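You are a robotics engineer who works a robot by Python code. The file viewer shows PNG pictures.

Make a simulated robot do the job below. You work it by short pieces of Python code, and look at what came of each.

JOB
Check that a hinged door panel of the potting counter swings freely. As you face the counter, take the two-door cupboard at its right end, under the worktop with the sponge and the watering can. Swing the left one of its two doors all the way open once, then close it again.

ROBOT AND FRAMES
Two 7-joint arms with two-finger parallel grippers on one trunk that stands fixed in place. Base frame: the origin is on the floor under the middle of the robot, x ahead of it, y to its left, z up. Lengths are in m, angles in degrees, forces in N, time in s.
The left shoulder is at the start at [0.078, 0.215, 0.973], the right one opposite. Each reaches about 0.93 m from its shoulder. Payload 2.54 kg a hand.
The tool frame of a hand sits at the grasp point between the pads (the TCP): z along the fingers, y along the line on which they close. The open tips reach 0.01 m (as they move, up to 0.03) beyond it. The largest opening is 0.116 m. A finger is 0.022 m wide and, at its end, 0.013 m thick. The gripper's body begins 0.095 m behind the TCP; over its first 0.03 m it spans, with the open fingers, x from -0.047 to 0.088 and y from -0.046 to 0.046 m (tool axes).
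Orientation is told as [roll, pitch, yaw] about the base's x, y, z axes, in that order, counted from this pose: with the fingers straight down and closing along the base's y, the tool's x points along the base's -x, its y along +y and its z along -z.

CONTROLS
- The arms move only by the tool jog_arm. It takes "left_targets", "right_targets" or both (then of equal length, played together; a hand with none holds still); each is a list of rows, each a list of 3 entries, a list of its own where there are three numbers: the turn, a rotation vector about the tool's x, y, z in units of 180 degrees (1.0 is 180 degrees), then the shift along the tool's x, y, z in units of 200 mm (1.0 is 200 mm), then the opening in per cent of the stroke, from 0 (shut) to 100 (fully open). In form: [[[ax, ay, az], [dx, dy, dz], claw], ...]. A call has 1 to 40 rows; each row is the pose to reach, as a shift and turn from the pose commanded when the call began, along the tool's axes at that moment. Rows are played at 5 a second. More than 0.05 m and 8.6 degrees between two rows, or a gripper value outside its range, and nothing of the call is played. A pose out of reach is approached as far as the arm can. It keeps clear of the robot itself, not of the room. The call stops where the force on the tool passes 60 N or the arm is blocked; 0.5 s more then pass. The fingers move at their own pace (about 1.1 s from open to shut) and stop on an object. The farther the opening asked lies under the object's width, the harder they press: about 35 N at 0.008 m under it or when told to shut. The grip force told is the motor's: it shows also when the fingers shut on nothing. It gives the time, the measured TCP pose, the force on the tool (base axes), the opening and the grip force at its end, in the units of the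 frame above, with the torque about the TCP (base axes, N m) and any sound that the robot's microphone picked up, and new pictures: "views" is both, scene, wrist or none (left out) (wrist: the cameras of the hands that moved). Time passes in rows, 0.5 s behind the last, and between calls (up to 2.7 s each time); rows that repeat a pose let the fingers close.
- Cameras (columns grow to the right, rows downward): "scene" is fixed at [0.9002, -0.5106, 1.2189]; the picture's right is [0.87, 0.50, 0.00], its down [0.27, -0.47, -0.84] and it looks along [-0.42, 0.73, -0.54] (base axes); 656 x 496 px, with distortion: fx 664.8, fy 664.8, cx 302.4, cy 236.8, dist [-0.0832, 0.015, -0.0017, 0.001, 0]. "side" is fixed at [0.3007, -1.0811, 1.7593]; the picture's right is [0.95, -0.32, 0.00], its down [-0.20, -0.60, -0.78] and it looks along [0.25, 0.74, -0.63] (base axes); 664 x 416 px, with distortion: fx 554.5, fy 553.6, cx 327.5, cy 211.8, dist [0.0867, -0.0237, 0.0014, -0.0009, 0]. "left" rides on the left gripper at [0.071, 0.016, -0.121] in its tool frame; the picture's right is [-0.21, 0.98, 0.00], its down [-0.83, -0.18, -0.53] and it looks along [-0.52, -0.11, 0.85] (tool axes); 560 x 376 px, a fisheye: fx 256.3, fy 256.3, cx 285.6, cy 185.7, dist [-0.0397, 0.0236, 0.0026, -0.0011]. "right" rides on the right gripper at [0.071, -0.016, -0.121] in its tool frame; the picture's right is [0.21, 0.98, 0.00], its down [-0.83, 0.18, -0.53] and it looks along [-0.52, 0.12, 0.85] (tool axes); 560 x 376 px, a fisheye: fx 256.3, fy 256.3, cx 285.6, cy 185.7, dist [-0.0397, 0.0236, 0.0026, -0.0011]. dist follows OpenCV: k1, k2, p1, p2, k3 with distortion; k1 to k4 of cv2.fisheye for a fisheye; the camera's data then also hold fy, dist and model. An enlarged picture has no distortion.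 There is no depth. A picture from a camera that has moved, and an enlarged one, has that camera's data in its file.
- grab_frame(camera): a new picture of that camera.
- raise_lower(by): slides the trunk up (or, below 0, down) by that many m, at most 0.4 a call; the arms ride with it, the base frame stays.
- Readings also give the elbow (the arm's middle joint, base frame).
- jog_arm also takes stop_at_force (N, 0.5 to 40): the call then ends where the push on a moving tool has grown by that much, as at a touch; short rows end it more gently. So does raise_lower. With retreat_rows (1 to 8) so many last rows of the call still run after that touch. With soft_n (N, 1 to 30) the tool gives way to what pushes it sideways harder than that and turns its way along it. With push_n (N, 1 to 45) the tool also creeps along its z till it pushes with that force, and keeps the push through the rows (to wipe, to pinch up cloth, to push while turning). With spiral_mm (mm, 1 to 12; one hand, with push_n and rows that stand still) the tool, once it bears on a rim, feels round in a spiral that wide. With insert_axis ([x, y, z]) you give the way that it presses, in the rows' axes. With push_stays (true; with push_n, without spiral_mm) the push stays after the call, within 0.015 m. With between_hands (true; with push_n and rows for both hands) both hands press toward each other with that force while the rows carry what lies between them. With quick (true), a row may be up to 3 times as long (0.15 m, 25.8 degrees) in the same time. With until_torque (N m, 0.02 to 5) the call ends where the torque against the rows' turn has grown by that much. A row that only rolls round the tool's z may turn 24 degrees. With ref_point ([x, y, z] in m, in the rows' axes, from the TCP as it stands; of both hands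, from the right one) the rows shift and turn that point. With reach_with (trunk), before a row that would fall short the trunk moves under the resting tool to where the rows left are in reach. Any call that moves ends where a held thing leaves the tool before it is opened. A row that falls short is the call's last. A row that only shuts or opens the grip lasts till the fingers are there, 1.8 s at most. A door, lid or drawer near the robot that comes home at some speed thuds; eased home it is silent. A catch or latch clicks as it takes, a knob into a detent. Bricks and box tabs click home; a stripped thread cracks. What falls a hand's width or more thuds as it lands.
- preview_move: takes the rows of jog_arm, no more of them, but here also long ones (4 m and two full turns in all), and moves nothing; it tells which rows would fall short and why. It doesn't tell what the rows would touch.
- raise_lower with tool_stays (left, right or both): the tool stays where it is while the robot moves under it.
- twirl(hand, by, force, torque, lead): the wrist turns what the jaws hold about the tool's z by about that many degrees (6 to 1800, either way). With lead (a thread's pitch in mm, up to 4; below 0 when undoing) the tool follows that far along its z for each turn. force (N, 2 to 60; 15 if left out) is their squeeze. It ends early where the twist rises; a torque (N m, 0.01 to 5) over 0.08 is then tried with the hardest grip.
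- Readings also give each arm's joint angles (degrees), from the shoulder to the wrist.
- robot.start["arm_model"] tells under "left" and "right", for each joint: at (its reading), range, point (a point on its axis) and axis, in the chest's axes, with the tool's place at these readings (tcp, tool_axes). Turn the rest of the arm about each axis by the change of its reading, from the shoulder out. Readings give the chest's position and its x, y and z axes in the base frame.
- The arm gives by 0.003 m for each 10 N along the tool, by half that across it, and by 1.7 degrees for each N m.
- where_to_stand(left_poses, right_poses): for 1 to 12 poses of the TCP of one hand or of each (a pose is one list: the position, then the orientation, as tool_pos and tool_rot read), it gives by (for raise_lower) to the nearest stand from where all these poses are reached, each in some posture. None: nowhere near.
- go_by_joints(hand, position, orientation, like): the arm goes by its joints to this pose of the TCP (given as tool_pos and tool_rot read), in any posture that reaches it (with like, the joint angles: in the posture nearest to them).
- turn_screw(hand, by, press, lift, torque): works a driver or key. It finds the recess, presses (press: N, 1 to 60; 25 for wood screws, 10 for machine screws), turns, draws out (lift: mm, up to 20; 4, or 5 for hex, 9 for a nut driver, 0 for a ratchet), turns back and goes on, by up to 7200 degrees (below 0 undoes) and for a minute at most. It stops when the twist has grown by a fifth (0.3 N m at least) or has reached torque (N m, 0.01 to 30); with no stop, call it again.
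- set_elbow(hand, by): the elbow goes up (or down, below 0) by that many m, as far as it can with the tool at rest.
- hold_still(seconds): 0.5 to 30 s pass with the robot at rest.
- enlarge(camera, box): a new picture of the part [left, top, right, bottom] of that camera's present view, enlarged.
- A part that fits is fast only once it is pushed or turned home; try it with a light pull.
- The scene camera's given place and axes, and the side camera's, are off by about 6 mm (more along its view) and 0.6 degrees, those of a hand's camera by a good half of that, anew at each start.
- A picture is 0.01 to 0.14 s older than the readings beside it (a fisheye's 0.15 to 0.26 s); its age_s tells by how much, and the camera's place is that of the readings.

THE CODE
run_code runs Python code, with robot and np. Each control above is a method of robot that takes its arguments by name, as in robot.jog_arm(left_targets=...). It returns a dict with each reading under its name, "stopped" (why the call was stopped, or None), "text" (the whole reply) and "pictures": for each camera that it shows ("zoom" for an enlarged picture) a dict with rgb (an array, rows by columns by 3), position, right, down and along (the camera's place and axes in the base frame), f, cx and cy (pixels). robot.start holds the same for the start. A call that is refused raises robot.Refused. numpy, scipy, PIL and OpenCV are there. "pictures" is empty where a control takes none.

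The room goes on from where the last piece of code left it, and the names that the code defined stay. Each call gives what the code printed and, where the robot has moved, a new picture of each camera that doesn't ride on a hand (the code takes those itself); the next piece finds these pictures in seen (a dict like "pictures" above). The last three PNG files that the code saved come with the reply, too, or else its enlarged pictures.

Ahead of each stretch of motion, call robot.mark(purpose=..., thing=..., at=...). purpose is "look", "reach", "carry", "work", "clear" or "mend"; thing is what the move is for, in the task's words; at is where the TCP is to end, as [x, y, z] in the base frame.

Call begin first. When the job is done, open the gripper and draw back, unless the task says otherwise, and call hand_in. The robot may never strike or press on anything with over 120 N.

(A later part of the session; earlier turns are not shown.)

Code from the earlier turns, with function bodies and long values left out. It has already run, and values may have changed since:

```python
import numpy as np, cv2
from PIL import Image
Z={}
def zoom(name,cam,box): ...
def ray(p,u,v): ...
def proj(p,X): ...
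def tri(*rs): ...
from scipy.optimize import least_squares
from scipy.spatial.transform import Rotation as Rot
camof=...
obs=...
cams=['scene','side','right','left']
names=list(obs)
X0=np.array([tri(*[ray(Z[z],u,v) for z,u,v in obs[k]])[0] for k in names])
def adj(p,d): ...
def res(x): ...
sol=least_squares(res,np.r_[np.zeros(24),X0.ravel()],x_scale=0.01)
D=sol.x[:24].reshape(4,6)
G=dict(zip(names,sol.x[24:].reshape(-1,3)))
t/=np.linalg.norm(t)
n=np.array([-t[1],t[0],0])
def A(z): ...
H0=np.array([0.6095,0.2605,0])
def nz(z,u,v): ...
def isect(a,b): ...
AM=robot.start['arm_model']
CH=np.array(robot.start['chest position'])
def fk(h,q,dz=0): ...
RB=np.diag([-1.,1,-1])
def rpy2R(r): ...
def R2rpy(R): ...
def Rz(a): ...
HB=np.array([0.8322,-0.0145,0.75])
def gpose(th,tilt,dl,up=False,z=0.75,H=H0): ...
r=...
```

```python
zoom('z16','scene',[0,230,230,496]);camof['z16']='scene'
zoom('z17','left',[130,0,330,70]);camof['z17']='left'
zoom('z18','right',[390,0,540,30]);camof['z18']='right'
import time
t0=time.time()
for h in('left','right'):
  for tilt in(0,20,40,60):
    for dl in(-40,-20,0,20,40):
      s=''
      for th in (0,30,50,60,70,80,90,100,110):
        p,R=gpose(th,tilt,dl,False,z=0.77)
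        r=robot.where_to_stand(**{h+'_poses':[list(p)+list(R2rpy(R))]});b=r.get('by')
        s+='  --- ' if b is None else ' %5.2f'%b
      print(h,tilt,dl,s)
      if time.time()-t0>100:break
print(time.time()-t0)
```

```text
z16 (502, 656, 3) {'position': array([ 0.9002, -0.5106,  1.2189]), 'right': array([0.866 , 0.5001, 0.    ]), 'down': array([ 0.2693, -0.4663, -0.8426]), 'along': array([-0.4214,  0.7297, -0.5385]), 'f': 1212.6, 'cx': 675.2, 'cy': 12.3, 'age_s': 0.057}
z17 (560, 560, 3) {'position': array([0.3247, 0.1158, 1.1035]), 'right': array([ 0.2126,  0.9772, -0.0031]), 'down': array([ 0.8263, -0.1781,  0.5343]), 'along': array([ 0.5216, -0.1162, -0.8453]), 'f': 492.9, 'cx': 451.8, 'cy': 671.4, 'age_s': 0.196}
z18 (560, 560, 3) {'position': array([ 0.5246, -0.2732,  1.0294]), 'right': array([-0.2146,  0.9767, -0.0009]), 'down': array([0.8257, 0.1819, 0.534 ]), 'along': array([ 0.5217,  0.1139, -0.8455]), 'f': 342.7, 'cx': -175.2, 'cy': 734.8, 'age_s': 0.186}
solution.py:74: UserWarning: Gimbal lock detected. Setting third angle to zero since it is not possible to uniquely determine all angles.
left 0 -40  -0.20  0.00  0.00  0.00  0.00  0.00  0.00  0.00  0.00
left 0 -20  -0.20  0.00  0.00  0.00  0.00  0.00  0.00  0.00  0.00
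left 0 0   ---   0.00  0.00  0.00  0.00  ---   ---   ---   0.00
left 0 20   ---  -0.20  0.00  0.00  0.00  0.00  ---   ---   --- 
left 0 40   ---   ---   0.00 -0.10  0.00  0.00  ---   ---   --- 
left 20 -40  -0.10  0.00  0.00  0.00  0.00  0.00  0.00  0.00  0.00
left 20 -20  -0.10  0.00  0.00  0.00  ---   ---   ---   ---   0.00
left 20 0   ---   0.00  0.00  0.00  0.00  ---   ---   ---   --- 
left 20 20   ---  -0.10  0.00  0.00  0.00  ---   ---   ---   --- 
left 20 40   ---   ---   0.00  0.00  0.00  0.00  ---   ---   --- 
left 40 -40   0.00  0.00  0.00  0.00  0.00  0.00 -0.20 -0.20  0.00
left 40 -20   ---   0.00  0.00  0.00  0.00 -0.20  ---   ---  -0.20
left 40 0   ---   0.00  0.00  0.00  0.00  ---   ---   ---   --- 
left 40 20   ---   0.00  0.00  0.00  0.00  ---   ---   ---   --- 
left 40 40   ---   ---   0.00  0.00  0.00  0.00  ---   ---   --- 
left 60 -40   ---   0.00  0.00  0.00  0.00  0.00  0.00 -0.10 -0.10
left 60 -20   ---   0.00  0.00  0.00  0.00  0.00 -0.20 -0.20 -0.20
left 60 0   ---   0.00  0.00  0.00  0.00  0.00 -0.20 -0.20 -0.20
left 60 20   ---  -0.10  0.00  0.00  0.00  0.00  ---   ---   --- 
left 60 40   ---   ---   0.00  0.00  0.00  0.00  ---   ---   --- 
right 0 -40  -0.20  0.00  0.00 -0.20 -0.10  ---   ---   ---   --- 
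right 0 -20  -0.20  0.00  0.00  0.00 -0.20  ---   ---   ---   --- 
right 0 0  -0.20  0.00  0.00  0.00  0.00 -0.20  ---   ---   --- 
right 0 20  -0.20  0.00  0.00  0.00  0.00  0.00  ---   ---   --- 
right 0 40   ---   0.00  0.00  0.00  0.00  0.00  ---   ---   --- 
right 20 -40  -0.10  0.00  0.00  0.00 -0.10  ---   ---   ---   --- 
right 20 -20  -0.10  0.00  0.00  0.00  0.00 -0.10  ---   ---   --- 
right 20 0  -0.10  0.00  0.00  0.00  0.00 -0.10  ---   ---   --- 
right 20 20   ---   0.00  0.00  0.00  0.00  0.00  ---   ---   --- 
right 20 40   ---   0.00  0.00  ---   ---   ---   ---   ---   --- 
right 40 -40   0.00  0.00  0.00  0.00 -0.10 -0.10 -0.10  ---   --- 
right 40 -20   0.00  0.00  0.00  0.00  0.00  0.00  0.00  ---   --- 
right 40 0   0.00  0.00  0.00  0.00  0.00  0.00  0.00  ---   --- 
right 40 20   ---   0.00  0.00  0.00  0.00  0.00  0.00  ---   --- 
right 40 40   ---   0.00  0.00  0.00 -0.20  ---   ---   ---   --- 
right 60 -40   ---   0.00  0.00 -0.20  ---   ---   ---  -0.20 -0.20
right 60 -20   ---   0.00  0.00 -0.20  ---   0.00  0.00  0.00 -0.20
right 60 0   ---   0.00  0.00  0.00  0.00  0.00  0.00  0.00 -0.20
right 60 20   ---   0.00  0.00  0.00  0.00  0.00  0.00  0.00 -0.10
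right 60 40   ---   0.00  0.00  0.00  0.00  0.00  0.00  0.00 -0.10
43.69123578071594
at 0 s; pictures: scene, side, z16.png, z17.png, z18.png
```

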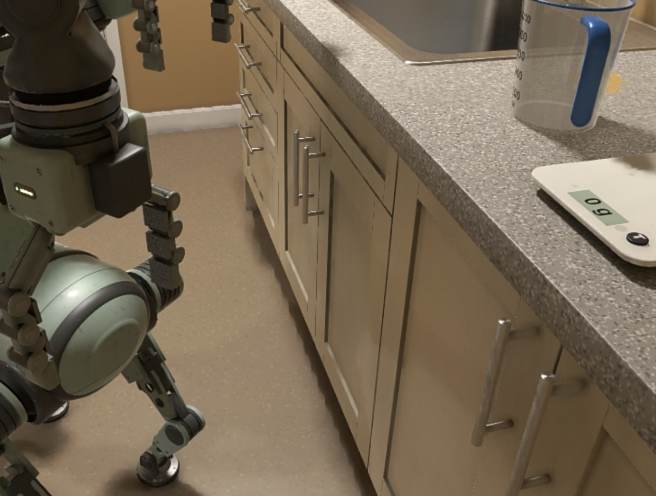

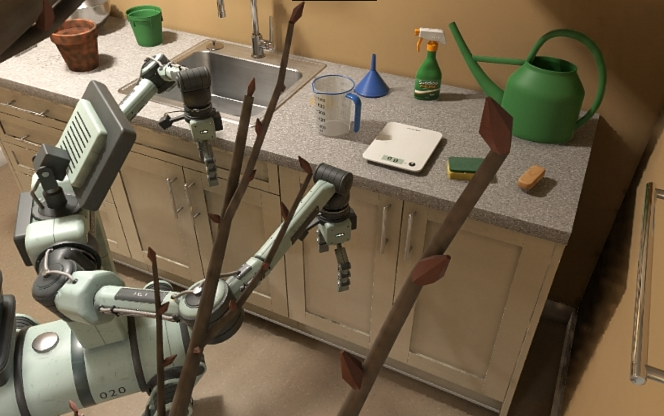

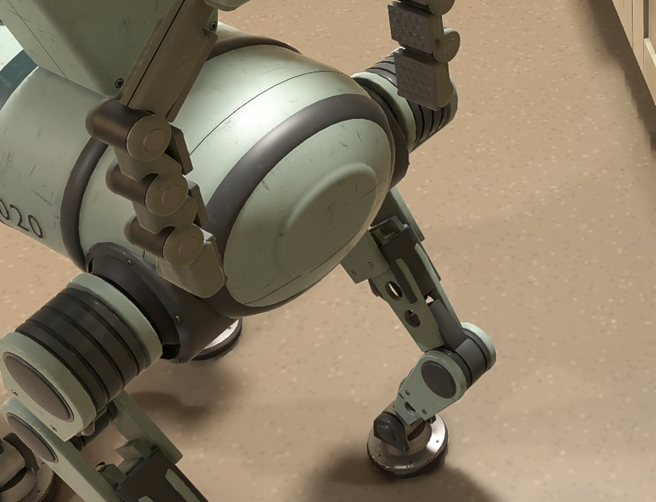

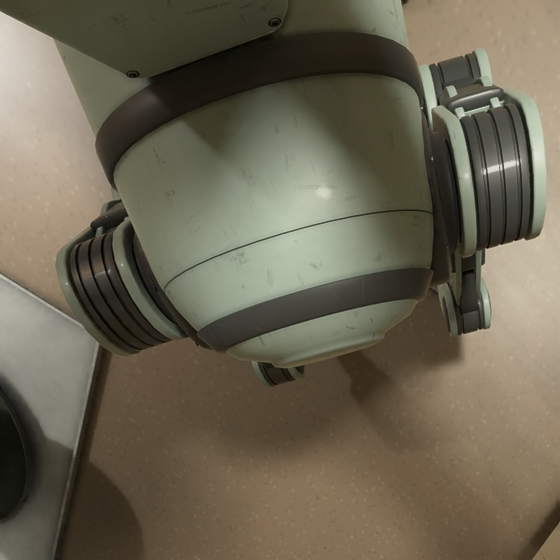

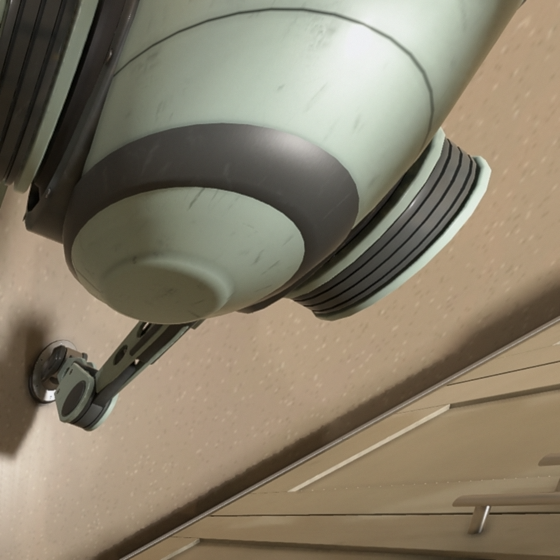

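```python
for nm,o in {'nose':[('z16',338,212),('z18',160,295)],'lknee_in':[('z16',438,381),('z18',73,400)]}.items():
    X,e=tri(*[ray(A(z),u,v) for z,u,v in o]);d=X-H0;print(nm,X,e,np.hypot(*d[:2]),np.degrees(np.arctan2(d[1],d[0])))
def onz(z,u,v,h):
    o,d=ray(A(z),u,v);return o+d*(h-o[2])/d[2]
for nm,(u,v,h) in {'nose1':(280,368,.53),'nose2':(330,358,.53),'nose3':(380,341,.53),'n4':(412,312,.53),'n5':(431,285,.53),'hipin':(470,257,.5),'hipout':(540,238,.5),'knee1':(455,337,.2),'knee2':(488,329,.2)}.items():
    X=onz('z17',u,v,h);d=X-H0;print(nm,X,round(np.hypot(*d[:2]),3),round(-45-np.degrees(np.arctan2(d[1],d[0])),1))
def cur(h,r):
    return np.array(r[h+'_tool_pos']),rpy2R(r[h+'_tool_rot'])
def rows(p0,R0,poses,claws):
    out=[]
    if np.isscalar(claws):claws=[claws]*len(poses)
    for (p,R),c in zip(poses,claws):
        out.append([list(map(float,Rot.from_matrix(R0.T@R).as_rotvec()/np.pi)),list(map(float,R0.T@(p-p0)/0.2)),float(c)])
    return out
pL,RL=cur('left',robot.start)
def plan(tilt,dl,up,z=0.76,back=0.012,ths=range(0,116,5)):
    ps=[]
    for th in ths:
        p,R=gpose(th,tilt,dl,up,z);ps.append((p-R[:,2]*back,R))
    p,R=ps[0]
    return [(p-R[:,2]*0.08,R)]+ps
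for tilt,dl,up in[(10,-30,False),(10,-30,True),(20,-35,False),(15,-30,False)]:
    r=robot.preview_move(left_targets=rows(pL,RL,plan(tilt,dl,up),30));print(tilt,dl,up,r['text'])
print(r.keys())
```

```text
nose [ 0.2909 -0.0036  0.5419] [3.7, 3.7] 0.4138582456246939 -140.34427559374768
lknee_in [0.2597 0.1159 0.2002] [1.4, 1.4] 0.37847848359574976 -157.54531387623874
nose1 [ 0.2887 -0.0564  0.53  ] 0.451 90.4
nose2 [ 0.2915 -0.0048  0.53  ] 0.414 95.2
nose3 [0.2888 0.0475 0.53  ] 0.385 101.4
n4 [0.2735 0.0837 0.53  ] 0.38 107.3
n5 [0.2577 0.1061 0.53  ] 0.384 111.3
hipin [0.2419 0.1469 0.5   ] 0.385 117.8
hipout [0.2426 0.2135 0.5   ] 0.37 127.7
knee1 [0.2896 0.1225 0.2   ] 0.348 111.7
knee2 [0.2906 0.1733 0.2   ] 0.331 119.7
10 -30 False left hand would fall short: row 20, 21, 22, 23, 24, 25 (row 20: joint 3, 4, 7 at its end (1 is at the shoulder); short by 0.006 m and 1.0 degrees; another posture of the arm reaches the last pose; with reach_with the robot looks for a place from which the rows are in reach)
10 -30 True left hand would fall short: row 5, 21, 22, 23, 24, 25 (row 5: joint 2 at its end (1 is at the shoulder); short by 0.025 m and 295.0 degrees; another posture of the arm reaches the last pose; with reach_with the robot looks for a place from which the rows are in reach)
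20 -35 False every row is in reach
15 -30 False left hand would fall short: row 18, 19 (row 18: joint 4 at its end (1 is at the shoulder); short by 0.012 m and 1.0 degrees; another posture of the arm reaches the last pose; with reach_with the robot looks for a place from which the rows are in reach)
dict_keys(['stopped', 'text', 'left hand would fall short', 'pictures'])
at 0 s; pictures: scene, side
```

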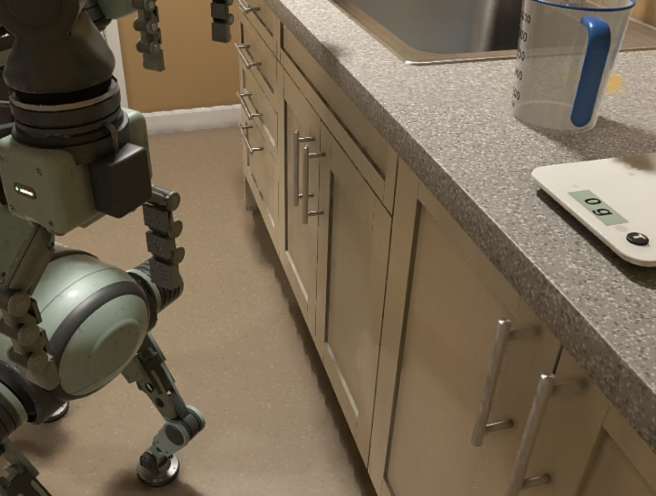

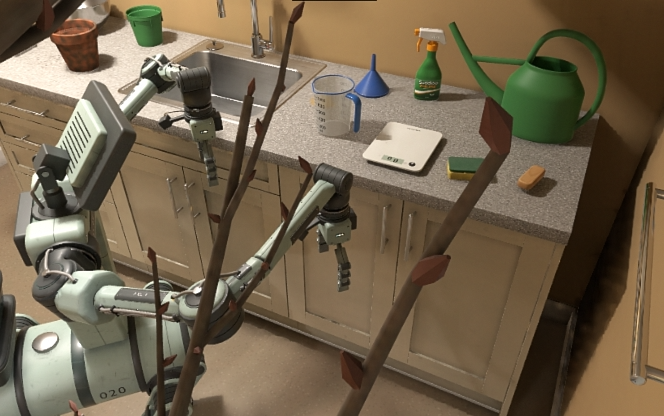

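```python
lim=np.array(AM['left']['range'])
def ik_track(poses,q0,h='left',dz=0,ns=0.0):
    q=np.array(q0,float);out=[]
    for p,R in poses:
        for it in range(60):
            pp,RR,P,Ax=fk(h,q,dz)
            e=np.r_[p-pp,Rot.from_matrix(R@RR.T).as_rotvec()]
            J=np.vstack([np.cross(Ax,pp-P).T,Ax.T]);Ji=J.T@np.linalg.inv(J@J.T+1e-5*np.eye(6))
            dq=Ji@e
            if it<5:
                u=(q-lim.mean(1))/((lim[:,1]-lim[:,0])/2);dq+=(np.eye(7)-Ji@J)@(-ns*u**5)
            dq*=min(1,0.15/max(1e-9,abs(dq).max()));q+=np.degrees(dq)
            if it>5 and np.linalg.norm(e)<1e-4:break
        out.append((q.copy(),P))
    return out
from scipy.spatial.transform import Slerp
def lin(a,b,N,ease=False):
    sl=Slerp([0,1],Rot.from_matrix([a[1],b[1]]));s=np.arange(1,N+1)/N
    if ease:s=s*s*(3-2*s)
    return [(a[0]+(b[0]-a[0])*k,sl(k).as_matrix()) for k in s]
for tilt,dl,z in[(10,-35,.75),(20,-35,.75),(20,-30,.73),(15,-35,.74)]:
    ps=plan(tilt,dl,False,z,ths=range(0,101,5));pre=lin((pL,RL),ps[0],15)
    o=ik_track(pre+ps[1:],robot.start['left_joint angles'],ns=0.05)
    print(tilt,dl,z,robot.preview_move(left_targets=rows(pL,RL,pre+ps[1:],30))['text'])
    for i in [4,9,14,15,21,27,29,31,33,35]:
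        q,P=o[i];print('  ',(i-15)*5,np.round(q),'elbow',np.round(P[3],2),'n',round((P[3]-H0)@n,2),'wr',np.round(P[5],2))
```

```text
10 -35 0.75 left hand would fall short: row 34, 35, 36 (row 34: joint 3, 7 at its end (1 is at the shoulder); short by 0.02 m and 3.0 degrees; another posture of the arm reaches the last pose; with reach_with the robot looks for a place from which the rows are in reach)
   -55 [116.  32. -92. 116.  88. -91.  87.] elbow [0.36 0.38 1.11] n -0.09 wr [0.41 0.05 1.12]
   -30 [ 107.   19. -107.  110.   48.  -84.  103.] elbow [0.4  0.31 1.07] n -0.11 wr [ 0.44 -0.01  0.98]
   -5 [  88.    5. -115.   82.    9.  -83.  114.] elbow [0.43 0.23 0.95] n -0.15 wr [ 0.52 -0.07  0.81]
   0 [  84.    2. -113.   63.    7.  -69.  111.] elbow [0.42 0.21 0.93] n -0.17 wr [ 0.59 -0.06  0.79]
   30 [  79.   20. -108.  104.  -12.  -66.  106.] elbow [0.41 0.31 0.9 ] n -0.1 wr [ 0.44 -0.01  0.79]
   60 [  72.   44. -109.  131.  -31.  -42.   99.] elbow [0.33 0.44 0.88] n -0.07 wr [0.33 0.12 0.79]
   70 [  68.   56. -107.  136.  -41.  -27.  101.] elbow [0.27 0.49 0.89] n -0.07 wr [0.31 0.17 0.79]
   80 [ 47.  69. -87. 139. -65.  -4. 117.] elbow [0.19 0.53 0.87] n -0.1 wr [0.29 0.22 0.79]
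   90 [ -0.  73. -35. 138. -43.  24.  91.] elbow [0.09 0.55 0.86] n -0.16 wr [0.29 0.28 0.79]
   100 [-16.  83. -20. 134. -24.  40.  71.] elbow [0.08 0.56 0.92] n -0.16 wr [0.3  0.33 0.79]
20 -35 0.75 every row is in reach
   -55 [116.  31. -91. 113.  92. -92.  84.] elbow [0.36 0.38 1.11] n -0.09 wr [0.42 0.05 1.13]
   -30 [ 108.   20. -104.  106.   58.  -82.   97.] elbow [0.4  0.32 1.07] n -0.11 wr [ 0.46 -0.01  1.01]
   -5 [  92.    6. -111.   83.   23.  -79.  108.] elbow [0.43 0.23 0.98] n -0.15 wr [ 0.53 -0.07  0.86]
   0 [  87.    3. -111.   64.   20.  -65.  103.] elbow [0.43 0.21 0.95] n -0.16 wr [ 0.6  -0.05  0.83]
   30 [  84.   20. -106.  105.    4.  -64.   98.] elbow [0.41 0.32 0.93] n -0.1 wr [ 0.45 -0.01  0.83]
   60 [  79.   43. -107.  133.   -7.  -43.   86.] elbow [0.34 0.44 0.91] n -0.06 wr [0.33 0.11 0.83]
   70 [  78.   54. -110.  139.  -10.  -29.   81.] elbow [0.29 0.49 0.92] n -0.06 wr [0.31 0.16 0.83]
   80 [  81.   66. -115.  142.   -9.  -11.   73.] elbow [0.23 0.53 0.94] n -0.08 wr [0.3  0.21 0.83]
   90 [ 100.   76. -135.  142.  -12.    9.   71.] elbow [0.17 0.55 0.98] n -0.1 wr [0.29 0.27 0.83]
   100 [ 107.   89. -139.  138.  -30.   34.   82.] elbow [0.1  0.57 0.96] n -0.14 wr [0.3  0.32 0.83]
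20 -30 0.73 every row is in reach
   -55 [116.  30. -92. 113.  91. -92.  86.] elbow [0.36 0.37 1.11] n -0.1 wr [0.42 0.04 1.12]
   -30 [ 108.   17. -106.  104.   58.  -84.  101.] elbow [0.4  0.3  1.07] n -0.12 wr [ 0.46 -0.03  1.  ]
   -5 [  91.    1. -114.   76.   25.  -81.  111.] elbow [0.43 0.2  0.97] n -0.17 wr [ 0.54 -0.09  0.84]
   0 [  85.   -2. -113.   57.   22.  -68.  106.] elbow [0.42 0.19 0.94] n -0.18 wr [ 0.61 -0.07  0.81]
   30 [  83.   16. -108.  102.    4.  -69.  102.] elbow [0.42 0.29 0.92] n -0.11 wr [ 0.44 -0.03  0.81]
   60 [  77.   39. -110.  133.  -12.  -52.   91.] elbow [0.35 0.42 0.9 ] n -0.07 wr [0.32 0.09 0.81]
   70 [  75.   51. -112.  139.  -17.  -38.   87.] elbow [0.3  0.48 0.9 ] n -0.06 wr [0.29 0.15 0.81]
   80 [  74.   65. -114.  143.  -21.  -19.   82.] elbow [0.23 0.52 0.92] n -0.08 wr [0.28 0.2  0.81]
   90 [  78.   79. -118.  143.  -23.    3.   77.] elbow [0.16 0.56 0.95] n -0.11 wr [0.27 0.26 0.81]
   100 [  79.   90. -117.  139.  -29.   27.   77.] elbow [0.09 0.57 0.96] n -0.15 wr [0.28 0.32 0.81]
15 -35 0.74 every row is in reach
   -55 [115.  32. -92. 115.  90. -91.  86.] elbow [0.36 0.38 1.1 ] n -0.09 wr [0.41 0.05 1.12]
   -30 [ 107.   20. -106.  108.   52.  -83.  101.] elbow [0.4  0.32 1.07] n -0.11 wr [ 0.45 -0.01  0.99]
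   -5 [  89.    5. -113.   82.   15.  -81.  112.] elbow [0.43 0.23 0.96] n -0.15 wr [ 0.52 -0.07  0.82]
   0 [  84.    2. -112.   63.   13.  -67.  108.] elbow [0.43 0.21 0.93] n -0.17 wr [ 0.6  -0.06  0.8 ]
   30 [  80.   20. -107.  104.   -6.  -65.  102.] elbow [0.41 0.31 0.91] n -0.1 wr [ 0.44 -0.01  0.8 ]
   60 [  74.   43. -108.  132.  -21.  -42.   93.] elbow [0.33 0.44 0.89] n -0.07 wr [0.33 0.11 0.8 ]
   70 [  71.   55. -109.  137.  -27.  -27.   91.] elbow [0.28 0.49 0.9 ] n -0.07 wr [0.31 0.16 0.8 ]
   80 [  65.   68. -104.  140.  -36.   -8.   93.] elbow [0.21 0.53 0.9 ] n -0.09 wr [0.3  0.22 0.8 ]
   90 [ 39.  79. -76. 139. -33.  16.  84.] elbow [0.14 0.56 0.91] n -0.12 wr [0.29 0.27 0.8 ]
   100 [ 33.  87. -70. 135. -22.  36.  71.] elbow [0.1  0.56 0.95] n -0.14 wr [0.3  0.33 0.8 ]
at 0 s; pictures: scene, side
```

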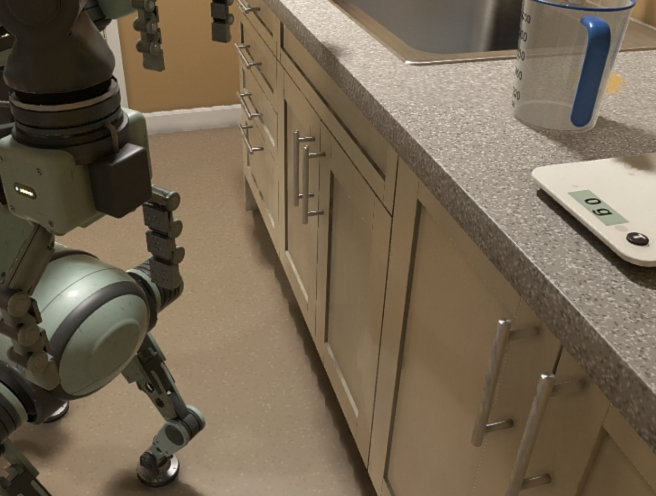

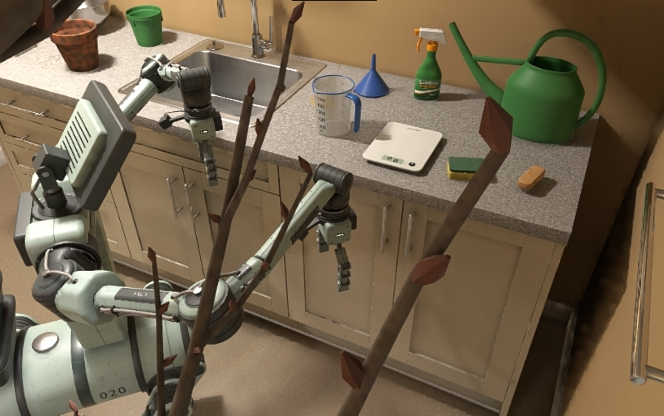

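```python
pR,RR0=cur('right',robot.start)
t0=time.time()
for z in (0.74,0.79):
 for tilt in(35,45,52):
  for dl in(-25,-12,0):
    ps=plan(tilt,dl,False,z,back=0.010,ths=list(range(0,81,10))+[85,90,93,96,100])
    r=robot.preview_move(right_targets=rows(pR,RR0,ps,15));print(z,tilt,dl,r['text'][:190])
print(time.time()-t0)
```

```text
0.74 35 -25 right hand would fall short: row 12, 13, 14, 15 (row 12: the arm would meet the other arm; short by 0.013 m and 2.0 degrees; no clear posture reaches the last pose from here; it does with th
0.74 35 -12 right hand would fall short: row 12, 13, 14, 15 (row 12: joint 2, 6 at its end (1 is at the shoulder); short by 0.009 m and 1.0 degrees; no clear posture reaches the last pose from here; it 
0.74 35 0 right hand would fall short: row 1, 2, 3, 12, 13, 14, 15 (row 1: joint 7 at its end (1 is at the shoulder); short by 0.048 m and 12.0 degrees; no clear posture reaches the last pose from her
0.74 45 -25 right hand would fall short: row 14, 15 (row 14: the arm would meet the other arm; short by 0.007 m and 1.0 degrees; no clear posture reaches the last pose from here; it does with the tool t
0.74 45 -12 right hand would fall short: row 15 (row 15: joint 2, 6 at its end (1 is at the shoulder); short by 0.021 m and 3.0 degrees; no clear posture reaches the last pose from here; it does with th
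0.74 45 0 right hand would fall short: row 1, 2, 3, 15 (row 1: joint 7 at its end (1 is at the shoulder); short by 0.063 m and 14.0 degrees; the last pose is in reach with the trunk moved by -0.15 m; 
0.74 52 -25 every row is in reach
0.74 52 -12 right hand would fall short: row 2 (row 2: joint 7 at its end (1 is at the shoulder); short by 0.017 m and 0.0 degrees; another posture of the arm reaches the last pose; with reach_with the 
0.74 52 0 right hand would fall short: row 1, 2, 3 (row 1: joint 7 at its end (1 is at the shoulder); short by 0.077 m and 15.0 degrees; another posture of the arm reaches the last pose; with reach_wi
0.79 35 -25 right hand would fall short: row 13, 14, 15 (row 13: joint 2, 6 at its end (1 is at the shoulder); short by 0.02 m and 3.0 degrees; no clear posture reaches the last pose from here; it does 
0.79 35 -12 right hand would fall short: row 13, 14, 15 (row 13: joint 2, 6 at its end (1 is at the shoulder); short by 0.018 m and 3.0 degrees; no clear posture reaches the last pose from here; it does
0.79 35 0 right hand would fall short: row 1, 2, 3, 13, 14, 15 (row 1: joint 7 at its end (1 is at the shoulder); short by 0.047 m and 12.0 degrees; no clear posture reaches the last pose from here; i
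0.79 45 -25 right hand would fall short: row 7, 8, 9, 10, 11, 12, 13, 14, 15 (row 7: the arm would meet the other arm; short by 0.01 m and 2.0 degrees; no clear posture reaches the last pose from here; 
0.79 45 -12 right hand would fall short: row 15 (row 15: joint 2, 6 at its end (1 is at the shoulder); short by 0.014 m and 2.0 degrees; no clear posture reaches the last pose from here; it does with th
0.79 45 0 right hand would fall short: row 1, 2, 3, 15 (row 1: joint 7 at its end (1 is at the shoulder); short by 0.063 m and 14.0 degrees; the last pose is in reach with the trunk moved by -0.1 m; w
0.79 52 -25 right hand would fall short: row 8, 9, 10, 11, 12, 13, 14, 15 (row 8: the arm would meet the other arm; short by 0.058 m and 10.0 degrees; the last pose is in reach with the trunk moved by -
0.79 52 -12 right hand would fall short: row 2 (row 2: joint 7 at its end (1 is at the shoulder); short by 0.023 m and 0.0 degrees; another posture of the arm reaches the last pose; with reach_with the 
0.79 52 0 right hand would fall short: row 1, 2, 3 (row 1: joint 7 at its end (1 is at the shoulder); short by 0.076 m and 15.0 degrees; another posture of the arm reaches the last pose; with reach_wi
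11.981402397155762
at 0 s; pictures: scene, side
```

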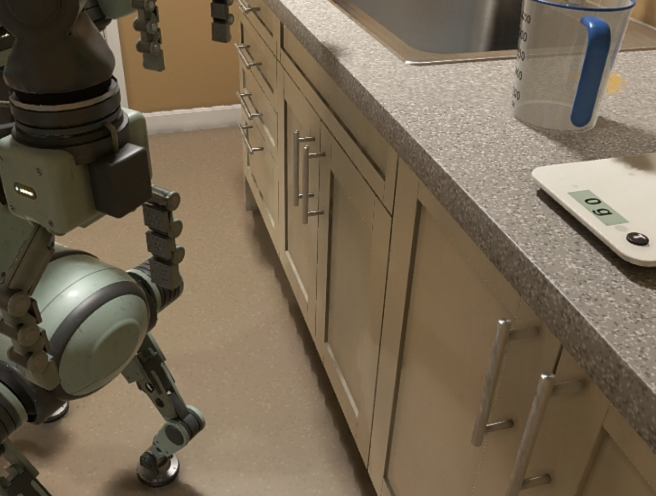

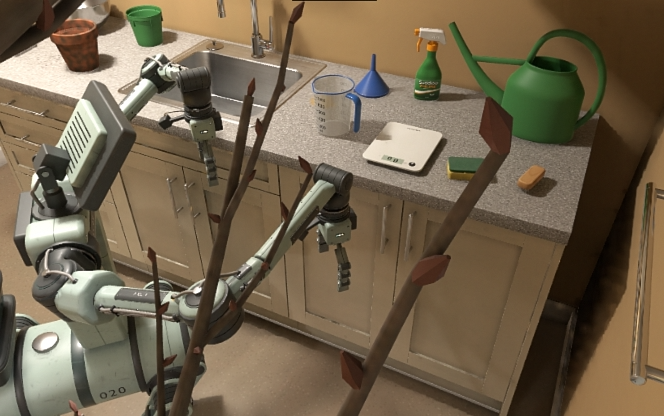

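```python
TILT,DL,GZ,BACK=47,-16,0.775,0.012
ths=list(range(0,81,10))+[85,90,93,96,100]
ps=plan(TILT,DL,False,GZ,back=BACK,ths=ths)
p0g,R0g=ps[1]
hz=R0g[:,2].copy();hz[2]=0;hz/=np.linalg.norm(hz)
PRE=(p0g-hz*0.055+np.array([0,0,0.035]),R0g)
N=12
pre=lin((pR,RR0),PRE,N,True)
LP=(np.array([0.43,0.34,1.10]),rpy2R([0,0,20]))
lp=lin((pL,RL),LP,N,True)
r=robot.preview_move(right_targets=rows(pR,RR0,pre+ps[1:],30),left_targets=rows(pL,RL,lp+[LP]*len(ps[1:]),100));print(r['text'])
o=ik_track(pre+ps[1:],robot.start['right_joint angles'],h='right',ns=0.05)
for i in list(range(3,N,4))+list(range(N,len(o))):
    q,P=o[i];th=ths[i-N] if i>=N else 0
    top=np.array([H0+Rz(-th)@(t*s+n*0.01)+[0,0,.87] for s in np.linspace(0,.39,40)])
    fa=np.array([P[4]+(P[5]-P[4])*s for s in np.linspace(-.3,1,30)])
    print(i,th,np.round(q),'elbow',np.round(P[3],2),'wr',np.round(P[5],2),'door gap',np.linalg.norm(top[:,None]-fa[None],axis=2).min().round(3))
o=ik_track(lp,robot.start['left_joint angles'],h='left',ns=0.05)
for q,P in o[2::3]:print(np.round(q),P[3],P[5])
print(PRE)
zoom('z19','side',[150,40,250,195]);camof['z19']='side'
zoom('z20','left',[380,100,560,376]);camof['z20']='left'
```

```text
right hand would fall short: row 26 (row 26: joint 2, 6 at its end (1 is at the shoulder); short by 0.007 m and 1.0 degrees; the last pose is in reach with the trunk moved by -0.05 m; with reach_with the robot looks for a place from which the rows are in reach)
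3 0 [ 109.   41.  -96.   84.  -81.   88. -145.] elbow [ 0.34 -0.43  1.06] wr [ 0.6  -0.22  1.12] door gap 0.433
7 0 [ 100.   34.  -95.   82.  -95.   63. -150.] elbow [ 0.38 -0.39  1.02] wr [ 0.62 -0.15  1.04] door gap 0.344
11 0 [  95.   28.  -95.   76. -102.   48. -154.] elbow [ 0.39 -0.36  1.  ] wr [ 0.64 -0.12  0.99] door gap 0.289
12 0 [  91.   18.  -95.   59.  -99.   45. -163.] elbow [ 0.42 -0.3   0.98] wr [ 0.68 -0.1   0.96] door gap 0.227
13 10 [  95.   27. -100.   80. -114.   49. -134.] elbow [ 0.4  -0.36  1.  ] wr [ 0.62 -0.1   0.96] door gap 0.227
14 20 [  97.   33. -102.   95. -124.   59. -113.] elbow [ 0.38 -0.39  1.  ] wr [ 0.56 -0.1   0.96] door gap 0.227
15 30 [  98.   35. -102.  108. -130.   72.  -96.] elbow [ 0.37 -0.4   1.01] wr [ 0.5  -0.09  0.96] door gap 0.227
16 40 [  99.   33. -103.  118. -130.   85.  -80.] elbow [ 0.38 -0.39  1.01] wr [ 0.44 -0.06  0.96] door gap 0.227
17 50 [  99.   28. -102.  124. -126.   99.  -63.] elbow [ 0.39 -0.36  1.02] wr [ 0.38 -0.03  0.96] door gap 0.221
18 60 [ 100.   19. -101.  126. -117.  110.  -45.] elbow [ 0.41 -0.31  1.03] wr [0.34 0.02 0.96] door gap 0.183
19 70 [ 100.    8. -100.  124. -104.  116.  -26.] elbow [ 0.42 -0.24  1.03] wr [0.3  0.07 0.96] door gap 0.15
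20 80 [ 102.   -4. -100.  118.  -91.  117.  -10.] elbow [ 0.42 -0.17  1.04] wr [0.27 0.12 0.96] door gap 0.143
21 85 [ 106.  -10. -101.  113.  -83.  114.   -4.] elbow [ 0.41 -0.13  1.06] wr [0.26 0.15 0.96] door gap 0.153
22 90 [ 109.  -16. -102.  108.  -77.  111.    0.] elbow [ 0.39 -0.1   1.08] wr [0.25 0.19 0.96] door gap 0.159
23 93 [ 112.  -19. -103.  105.  -72.  109.    2.] elbow [ 0.38 -0.08  1.09] wr [0.25 0.2  0.96] door gap 0.165
24 96 [ 113.  -22. -103.  101.  -69.  108.    4.] elbow [ 0.37 -0.06  1.09] wr [0.25 0.22 0.96] door gap 0.168
25 100 [ 114.  -26. -104.   96.  -65.  108.    5.] elbow [ 0.36 -0.04  1.09] wr [0.25 0.25 0.96] door gap 0.168
[ 121.   43.  -80.  111.  124. -109.   79.] [0.3056 0.4414 1.1133] [0.4002 0.138  1.2356]
[ 128.   52.  -85.  105.  125. -116.   72.] [0.2586 0.4789 1.1164] [0.4123 0.2203 1.2761]
[ 135.   57.  -91.   95.  122. -123.   65.] [0.2247 0.4969 1.1209] [0.4244 0.3026 1.3166]
[ 141.   57.  -97.   89.  120. -125.   60.] [0.2099 0.4994 1.1298] [0.43  0.34  1.335]
(array([ 0.7769, -0.0451,  0.8188]), array([[-0.6397, -0.4848,  0.5965],
       [-0.3546,  0.8746,  0.3306],
       [-0.682 ,  0.    , -0.7314]]))
z19 (415, 664, 3) {'position': array([ 0.3007, -1.0811,  1.7593]), 'right': array([ 0.9465, -0.3226,  0.    ]), 'down': array([-0.2032, -0.5962, -0.7767]), 'along': array([ 0.2506,  0.7352, -0.6299]), 'f': 1495.5, 'cx': 672.5, 'cy': 460.2, 'age_s': 0.095}
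z20 (560, 560, 3) {'position': array([0.3247, 0.1158, 1.1035]), 'right': array([ 0.2126,  0.9772, -0.0031]), 'down': array([ 0.8263, -0.1781,  0.5343]), 'along': array([ 0.5216, -0.1162, -0.8453]), 'f': 130.5, 'cx': 279.8, 'cy': 279.8, 'age_s': 0.196}
at 0 s; pictures: scene, side, z19.png, z20.png
```

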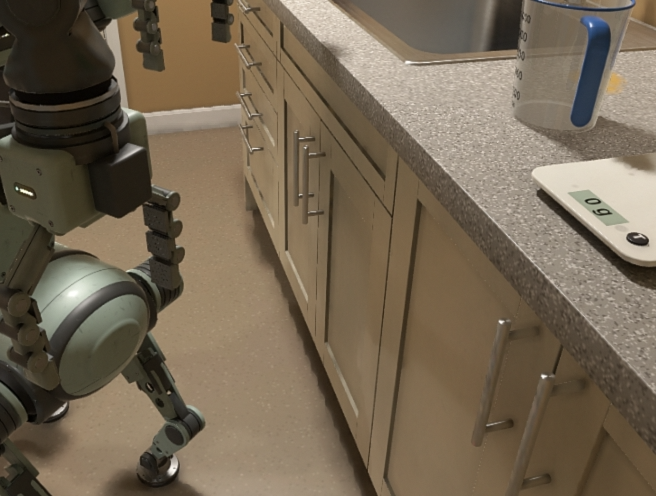

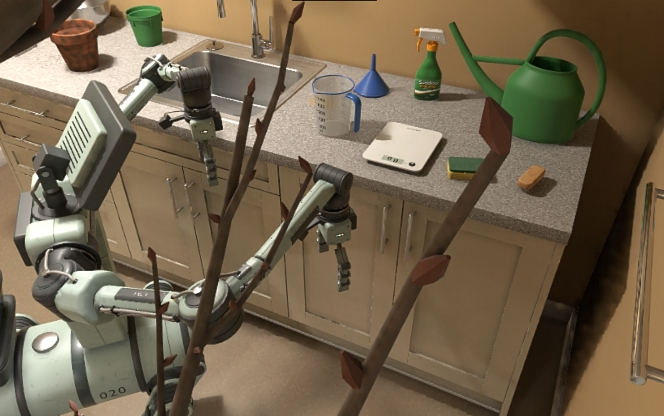

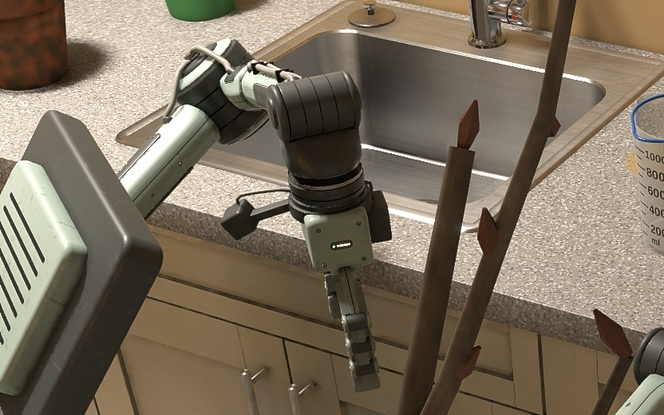

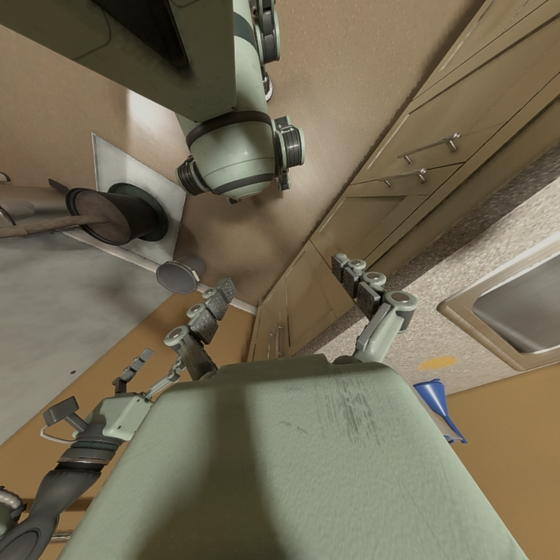

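```python
LP=(np.array([0.46,0.33,1.06]),rpy2R([0,-15,10]))
lp=lin((pL,RL),LP,N,True)
o=ik_track(lp,robot.start['left_joint angles'],h='left',ns=0.05)
for q,P in o[2::3]:print(np.round(q),P[3],P[5])
ths=[-1.5]+list(range(0,81,10))+[85,90,95,100,104,108]
for TILT,DL,GZ in[(50,-18,.76),(52,-18,.76),(52,-20,.76),(52,-22,.76),(54,-20,.76),(52,-20,.75)]:
    ps=plan(TILT,DL,False,GZ,back=BACK,ths=ths)
    p0g,R0g=ps[2];hz=R0g[:,2].copy();hz[2]=0;hz/=np.linalg.norm(hz)
    PRE=(p0g-hz*0.055+np.array([0,0,0.035]),R0g);pre=lin((pR,RR0),PRE,N,True)
    r=robot.preview_move(right_targets=rows(pR,RR0,pre+ps[1:],30),left_targets=rows(pL,RL,lp+[LP]*len(ps[1:]),100));print(TILT,DL,GZ,len(pre+ps[1:]),r['text'][:150])
    o=ik_track(pre+ps[1:],robot.start['right_joint angles'],h='right',ns=0.05);Q=np.array([q for q,P in o[:-3]]);print(Q.min(0).round(),Q.max(0).round())
```

```text
[ 121.   44.  -80.  113.  122. -108.   78.] [0.3059 0.4423 1.1114] [0.3953 0.1355 1.2292]
[ 126.   53.  -84.  111.  117. -111.   68.] [0.2571 0.4848 1.1071] [0.3969 0.2113 1.2541]
[ 131.   61.  -87.  106.  111. -114.   57.] [0.2181 0.5115 1.0971] [0.3989 0.2859 1.2771]
[ 134.   63.  -90.  103.  108. -114.   52.] [0.2028 0.5194 1.0944] [0.4001 0.3194 1.287 ]
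50 -18 0.76 28 right hand would fall short: row 27, 28 (row 27: joint 2, 6 at its end (1 is at the shoulder); short by 0.018 m and 3.0 degrees; no clear posture reac
[  90.  -19. -104.   53. -127.   47. -166.] [113.  44. -94. 124. -72. 114.   5.]
52 -18 0.76 28 right hand would fall short: row 27, 28 (row 27: joint 2, 6 at its end (1 is at the shoulder); short by 0.009 m and 1.0 degrees; no clear posture reac
[  90.  -18. -104.   50. -124.   50. -168.] [113.  44. -94. 124. -73. 112.   5.]
52 -20 0.76 28 right hand would fall short: row 27, 28 (row 27: joint 2, 6 at its end (1 is at the shoulder); short by 0.007 m and 1.0 degrees; no clear posture reac
[  90.  -18. -104.   51. -124.   50. -165.] [113.  44. -95. 123. -72. 112.   6.]
52 -22 0.76 28 right hand would fall short: row 27, 28 (row 27: joint 2, 6 at its end (1 is at the shoulder); short by 0.006 m and 1.0 degrees; no clear posture reac
[  91.  -18. -105.   51. -123.   50. -161.] [113.  44. -95. 122. -71. 112.   7.]
54 -20 0.76 28 right hand would fall short: row 28 (row 28: joint 2, 6 at its end (1 is at the shoulder); short by 0.022 m and 3.0 degrees; no clear posture reaches 
[  90.  -17. -104.   48. -121.   52. -167.] [113.  44. -94. 123. -72. 110.   6.]
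52 -20 0.75 28 right hand would fall short: row 27, 28 (row 27: joint 2, 6 at its end (1 is at the shoulder); short by 0.008 m and 1.0 degrees; no clear posture reac
[  90.  -18. -105.   50. -125.   49. -165.] [113.  44. -95. 123. -73. 113.   7.]
at 0 s; pictures: scene, side
```

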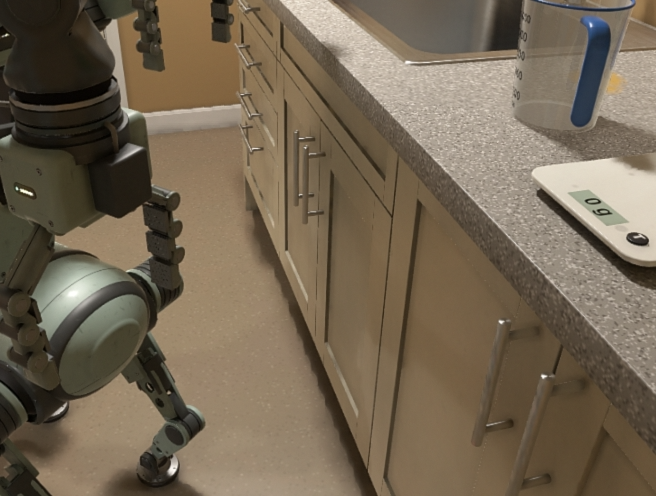

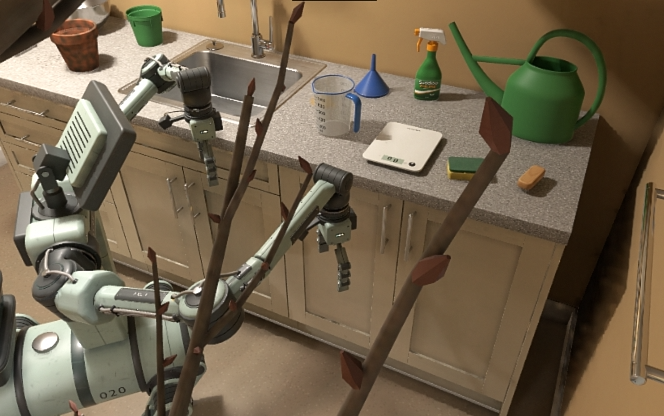

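```python
TILT,DL,GZ,BACK=52,-19,0.76,0.012
p0g,R0g=gpose(0,TILT,DL,False,GZ);p0g=p0g-R0g[:,2]*BACK
hz=R0g[:,2].copy();hz[2]=0;hz/=np.linalg.norm(hz)
PRE=(p0g-hz*0.05+np.array([0,0,0.03]),R0g);pre=lin((pR,RR0),PRE,N,True)
robot.mark(purpose='reach',thing='handle of the left door of the right-end cupboard (left hand lifts out of the way)',at=[float(x) for x in PRE[0]])
r=robot.jog_arm(right_targets=rows(pR,RR0,pre,[max(34,100-8*(i+1)) for i in range(N)]),left_targets=rows(pL,RL,lp,100),views='wrist')
print(r['text']);last=r
Image.fromarray(r['pictures']['right']['rgb']).resize((1120,752),Image.LANCZOS).save('r1.png')
zoom('z21','right',[230,120,400,290])
zoom('z22','scene',[340,250,600,496]);camof['z22']='scene'
```

```text
time: 2.9
left_tool_pos: [0.4603, 0.3305, 1.062]
left_tool_rot: [0.0, -15.0, 10.1]
left_force: [0.1, 0.2, 1.2]
left_ft_torque: [0.03, 0.02, 0.0]
left_opening: 0.1163
left_grip_force: 0.1
left_joint angles: [137.3, 63.5, -93.7, 102.7, 108.4, -112.9, 51.5]
left_elbow: [0.1977, 0.5186, 1.102]
right_tool_pos: [0.7803, -0.0393, 0.7989]
right_tool_rot: [0.2, -38.0, 25.9]
right_force: [0.3, -0.1, 0.3]
right_ft_torque: [0.04, -0.01, -0.02]
right_opening: 0.0393
right_grip_force: 0.1
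right_joint angles: [94.6, 23.8, -96.0, 71.2, -100.8, 52.5, -153.1]
right_elbow: [0.4023, -0.3368, 0.997]
left joints allow a turn about the tool's z of: [220.0, -120.0]
right joints allow a turn about the tool's z of: [360.0, -20.0]
trunk travel left (down, up): [-0.21, 0.079]
chest position: [0.0495, 0.0005, 0.9721]
chest axes: [[1.0, 0.0001, 0.0], [-0.0001, 1.0, 0.0001], [0.0, -0.0001, 1.0]]
z21 (560, 560, 3) {'position': array([ 0.6734, -0.1106,  0.851 ]), 'right': array([-0.5786,  0.8051, -0.1307]), 'down': array([0.211 , 0.3024, 0.9295]), 'along': array([ 0.7879,  0.5102, -0.3448]), 'f': 740.5, 'cx': 175.6, 'cy': 210.4, 'age_s': 0.194}
z22 (502, 656, 3) {'position': array([ 0.9002, -0.5106,  1.2189]), 'right': array([0.866 , 0.5001, 0.    ]), 'down': array([ 0.2693, -0.4663, -0.8426]), 'along': array([-0.4214,  0.7297, -0.5385]), 'f': 1311.7, 'cx': -11.4, 'cy': -26.2, 'age_s': 0.099}
at 3 s; pictures: scene, side, r1.png, z21.png, z22.png
```

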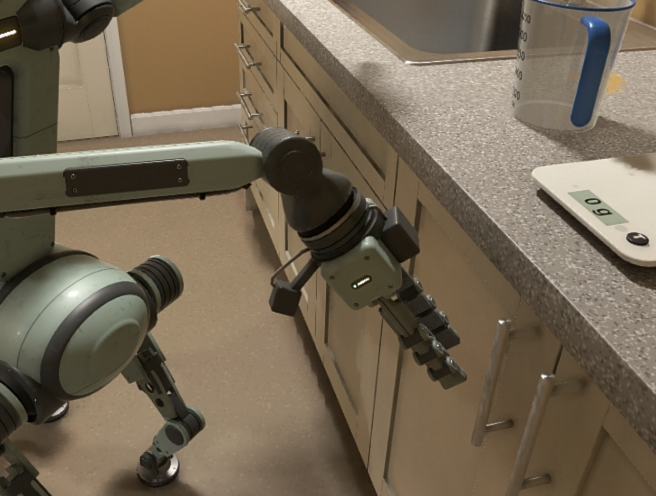

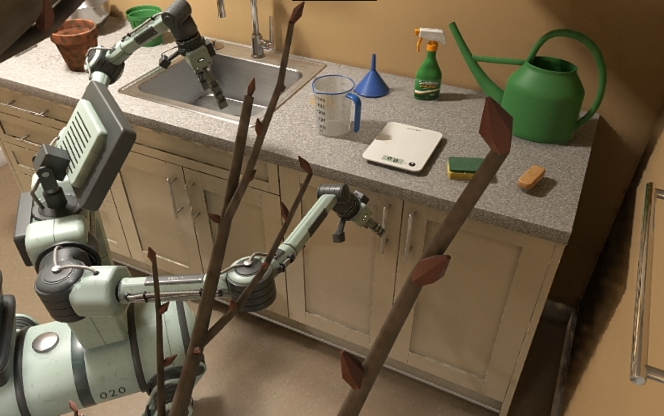

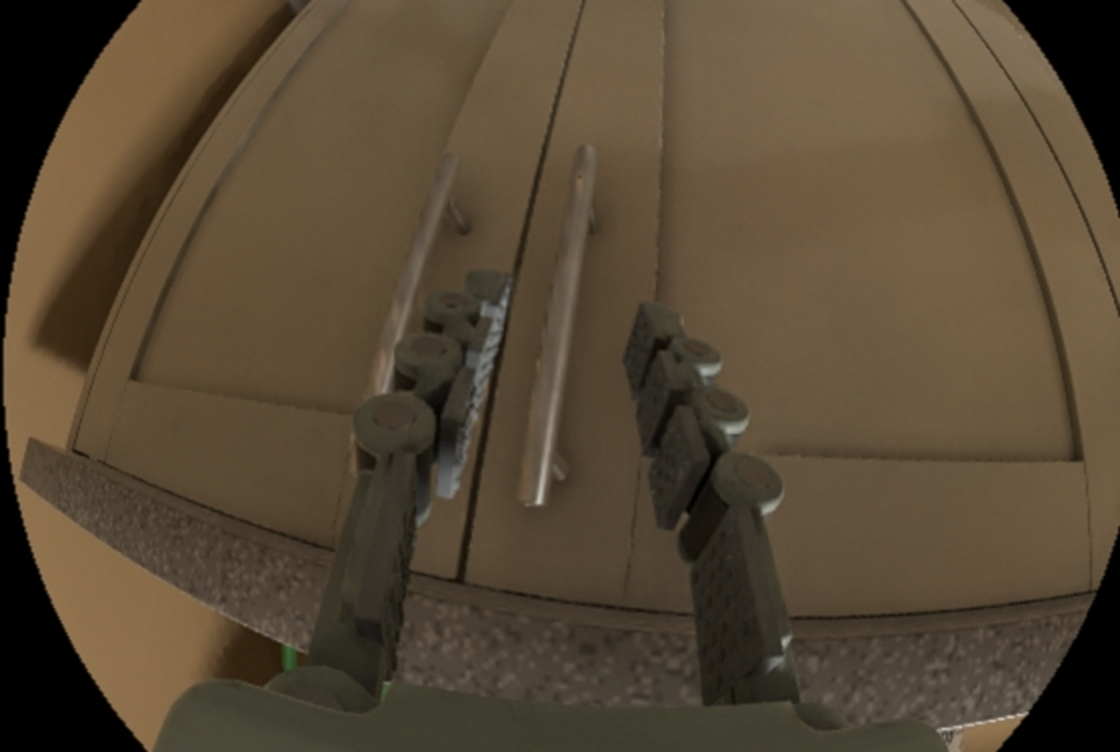

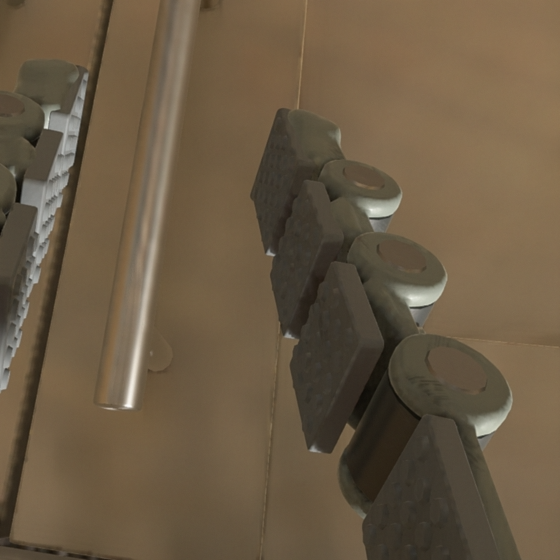

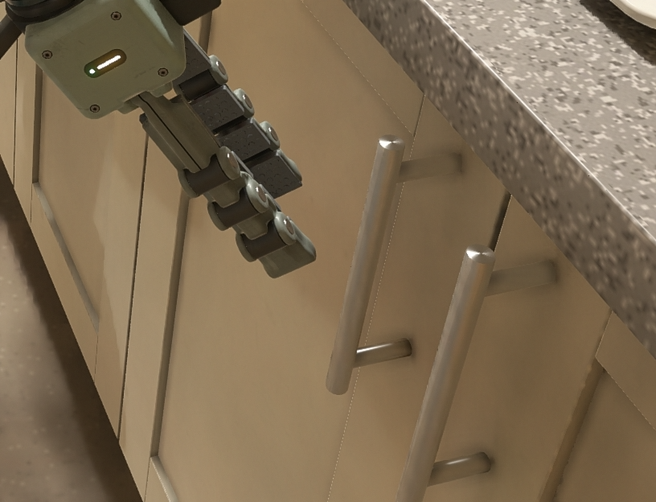

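```python
pc,Rc=cur('right',last)
print(PRE[0],pc)
def tl(X):return Rc.T@(X-pc)
for nm,a,b in[('tip+x',(280,109),(272,199)),('tip-x',(251,196),(303,185)),('Ltop',(116,406),(391,143))]:
    X,e=tri(ray(Z['z21'],*a),ray(A('z22'),*b));print(nm,X,e,tl(X))
R1=r['pictures']['right']
print(proj(R1,[G['Ltop'],G['Lbot'],G['Rbot'],G['pantl']])*2+.5)
print(proj(Z['z21'],[G['Ltop'],[.8322,-.0145,.76]]))
for nm,uv in[('R tip+x',(88,70)),('L tip+x',(280,109))]:
    o,d=ray(Z['z21'],*uv);o=tl(o);d=Rc.T@d;print(nm,o+d*(0.011-o[0])/d[0])
o,d=ray(Z['z21'],164,100);X=o+d*((HB-o)@hz)/(d@hz);print(X,tl(X))
# door top, worktop underside
for nm,uv,nn in[('doortop',(466/2,583/2),0),('wt low edge',(560/2,612/2),-0.03),('wt low edge',(560/2,612/2),-0.02)]:
    o,d=ray(R1,*uv);X=o+d*(nn-(o-H0)@n)/(d@n);print(nm,X,(X-H0)@t)
o,d=ray(R1,280,306);print(isect(nz('z1',410,134),(np.array([(o-H0)@n,o[2]]),np.array([d@n,d[2]]))))
for c in([-.047,.025,-.10],[-.03,.046,-.095],[-.047,.046,-.095]):
    X=p0g+R0g@c;print((X-H0)@n,X[2])
```

```text
[ 0.7806 -0.0397  0.7995] [ 0.7803 -0.0393  0.7989]
tip+x [ 0.7825 -0.0154  0.7734] [2.0, 2.0] [0.0059 0.0204 0.0278]
tip-x [ 0.7957 -0.0114  0.7878] [0.3, 0.3] [-0.0137  0.0183  0.0249]
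Ltop [ 0.8325 -0.0168  0.835 ] [0.1, 0.1] [-0.067  -0.0026  0.0065]
[[ 537.9679  500.2741]
 [ 590.7045  153.0816]
 [ 457.1853  160.0402]
 [1080.7682  460.6542]]
[[125.6174 400.6187]
 [166.1679 131.0734]]
R tip+x [ 0.011  -0.0226  0.0193]
L tip+x [0.011  0.0169 0.0195]
[ 0.833  -0.0162  0.7506] [-0.0156 -0.0025  0.0735]
doortop [ 0.8852 -0.013   0.8722] 0.38833159405782536
wt low edge [0.8294 0.0001 0.874 ] 0.33946931190762203
wt low edge [0.8377 0.006  0.8752] 0.34120790002099094
[-0.0384  0.873 ]
-0.06032072436661606 0.8771932937442588
-0.06314457143151073 0.862786994895689
-0.05049617389541201 0.8732532399762252
at 3 s; pictures: none, as the robot has not moved
```

```python
HB=np.array([0.8326,-0.0154,0.75]);BACK=0.009
p0g,R0g=gpose(0,TILT,DL,False,GZ);p0g=p0g-R0g[:,2]*BACK
GR=(p0g,R0g)
path=lin(PRE,GR,6,True)+[GR]
robot.mark(purpose='reach',thing='handle of the left door of the right-end cupboard',at=[float(x) for x in p0g])
r=robot.jog_arm(right_targets=rows(*PRE,path,[34,34,32,30,28,26,0]),views='wrist')
print(r['text']);last=r;print(p0g)
grip0=r
zoom('z23','right',[200,90,370,260])
zoom('z24','scene',[380,250,600,496]);camof['z24']='scene'
Image.fromarray(robot.grab_frame(camera='left')['pictures']['left']['rgb']).resize((1120,752),Image.LANCZOS).save('l1.png')
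```

```text
time: 5.2
left_tool_pos: [0.4603, 0.3305, 1.062]
left_tool_rot: [0.0, -15.0, 10.1]
left_force: [-0.1, 0.8, 0.9]
left_ft_torque: [0.02, 0.05, 0.02]
left_opening: 0.1163
left_grip_force: 0.0
left_joint angles: [137.3, 63.4, -93.7, 102.7, 108.4, -112.9, 51.6]
left_elbow: [0.1977, 0.5186, 1.102]
right_tool_pos: [0.8273, -0.0161, 0.7661]
right_tool_rot: [-0.2, -37.9, 26.3]
right_force: [-1.1, 1.9, 0.4]
right_ft_torque: [0.02, -0.01, 0.04]
right_opening: 0.0119
right_grip_force: 34.8
right_joint angles: [90.3, 14.1, -94.8, 53.6, -97.8, 49.6, -162.5]
right_elbow: [0.4216, -0.2809, 0.9725]
right joints allow a turn about the tool's z of: [340.0, -10.0]
trunk travel left (down, up): [-0.21, 0.079]
chest position: [0.0495, 0.0006, 0.9721]
chest axes: [[1.0, 0.0, 0.0], [0.0, 1.0, -0.0002], [0.0, 0.0002, 1.0]]
[ 0.8276 -0.0178  0.7671]
z23 (560, 560, 3) {'position': array([ 0.7172, -0.0884,  0.8183]), 'right': array([-0.5822,  0.8017, -0.1348]), 'down': array([0.2065, 0.3063, 0.9293]), 'along': array([ 0.7864,  0.5132, -0.3439]), 'f': 765.3, 'cx': 282.0, 'cy': 317.8, 'age_s': 0.185}
z24 (502, 656, 3) {'position': array([ 0.9002, -0.5106,  1.2189]), 'right': array([0.866 , 0.5001, 0.    ]), 'down': array([ 0.2693, -0.4663, -0.8426]), 'along': array([-0.4214,  0.7297, -0.5385]), 'f': 1311.7, 'cx': -51.0, 'cy': -26.2, 'age_s': 0.056}
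at 5 s; pictures: scene, side, z23.png, z24.png, l1.png
```

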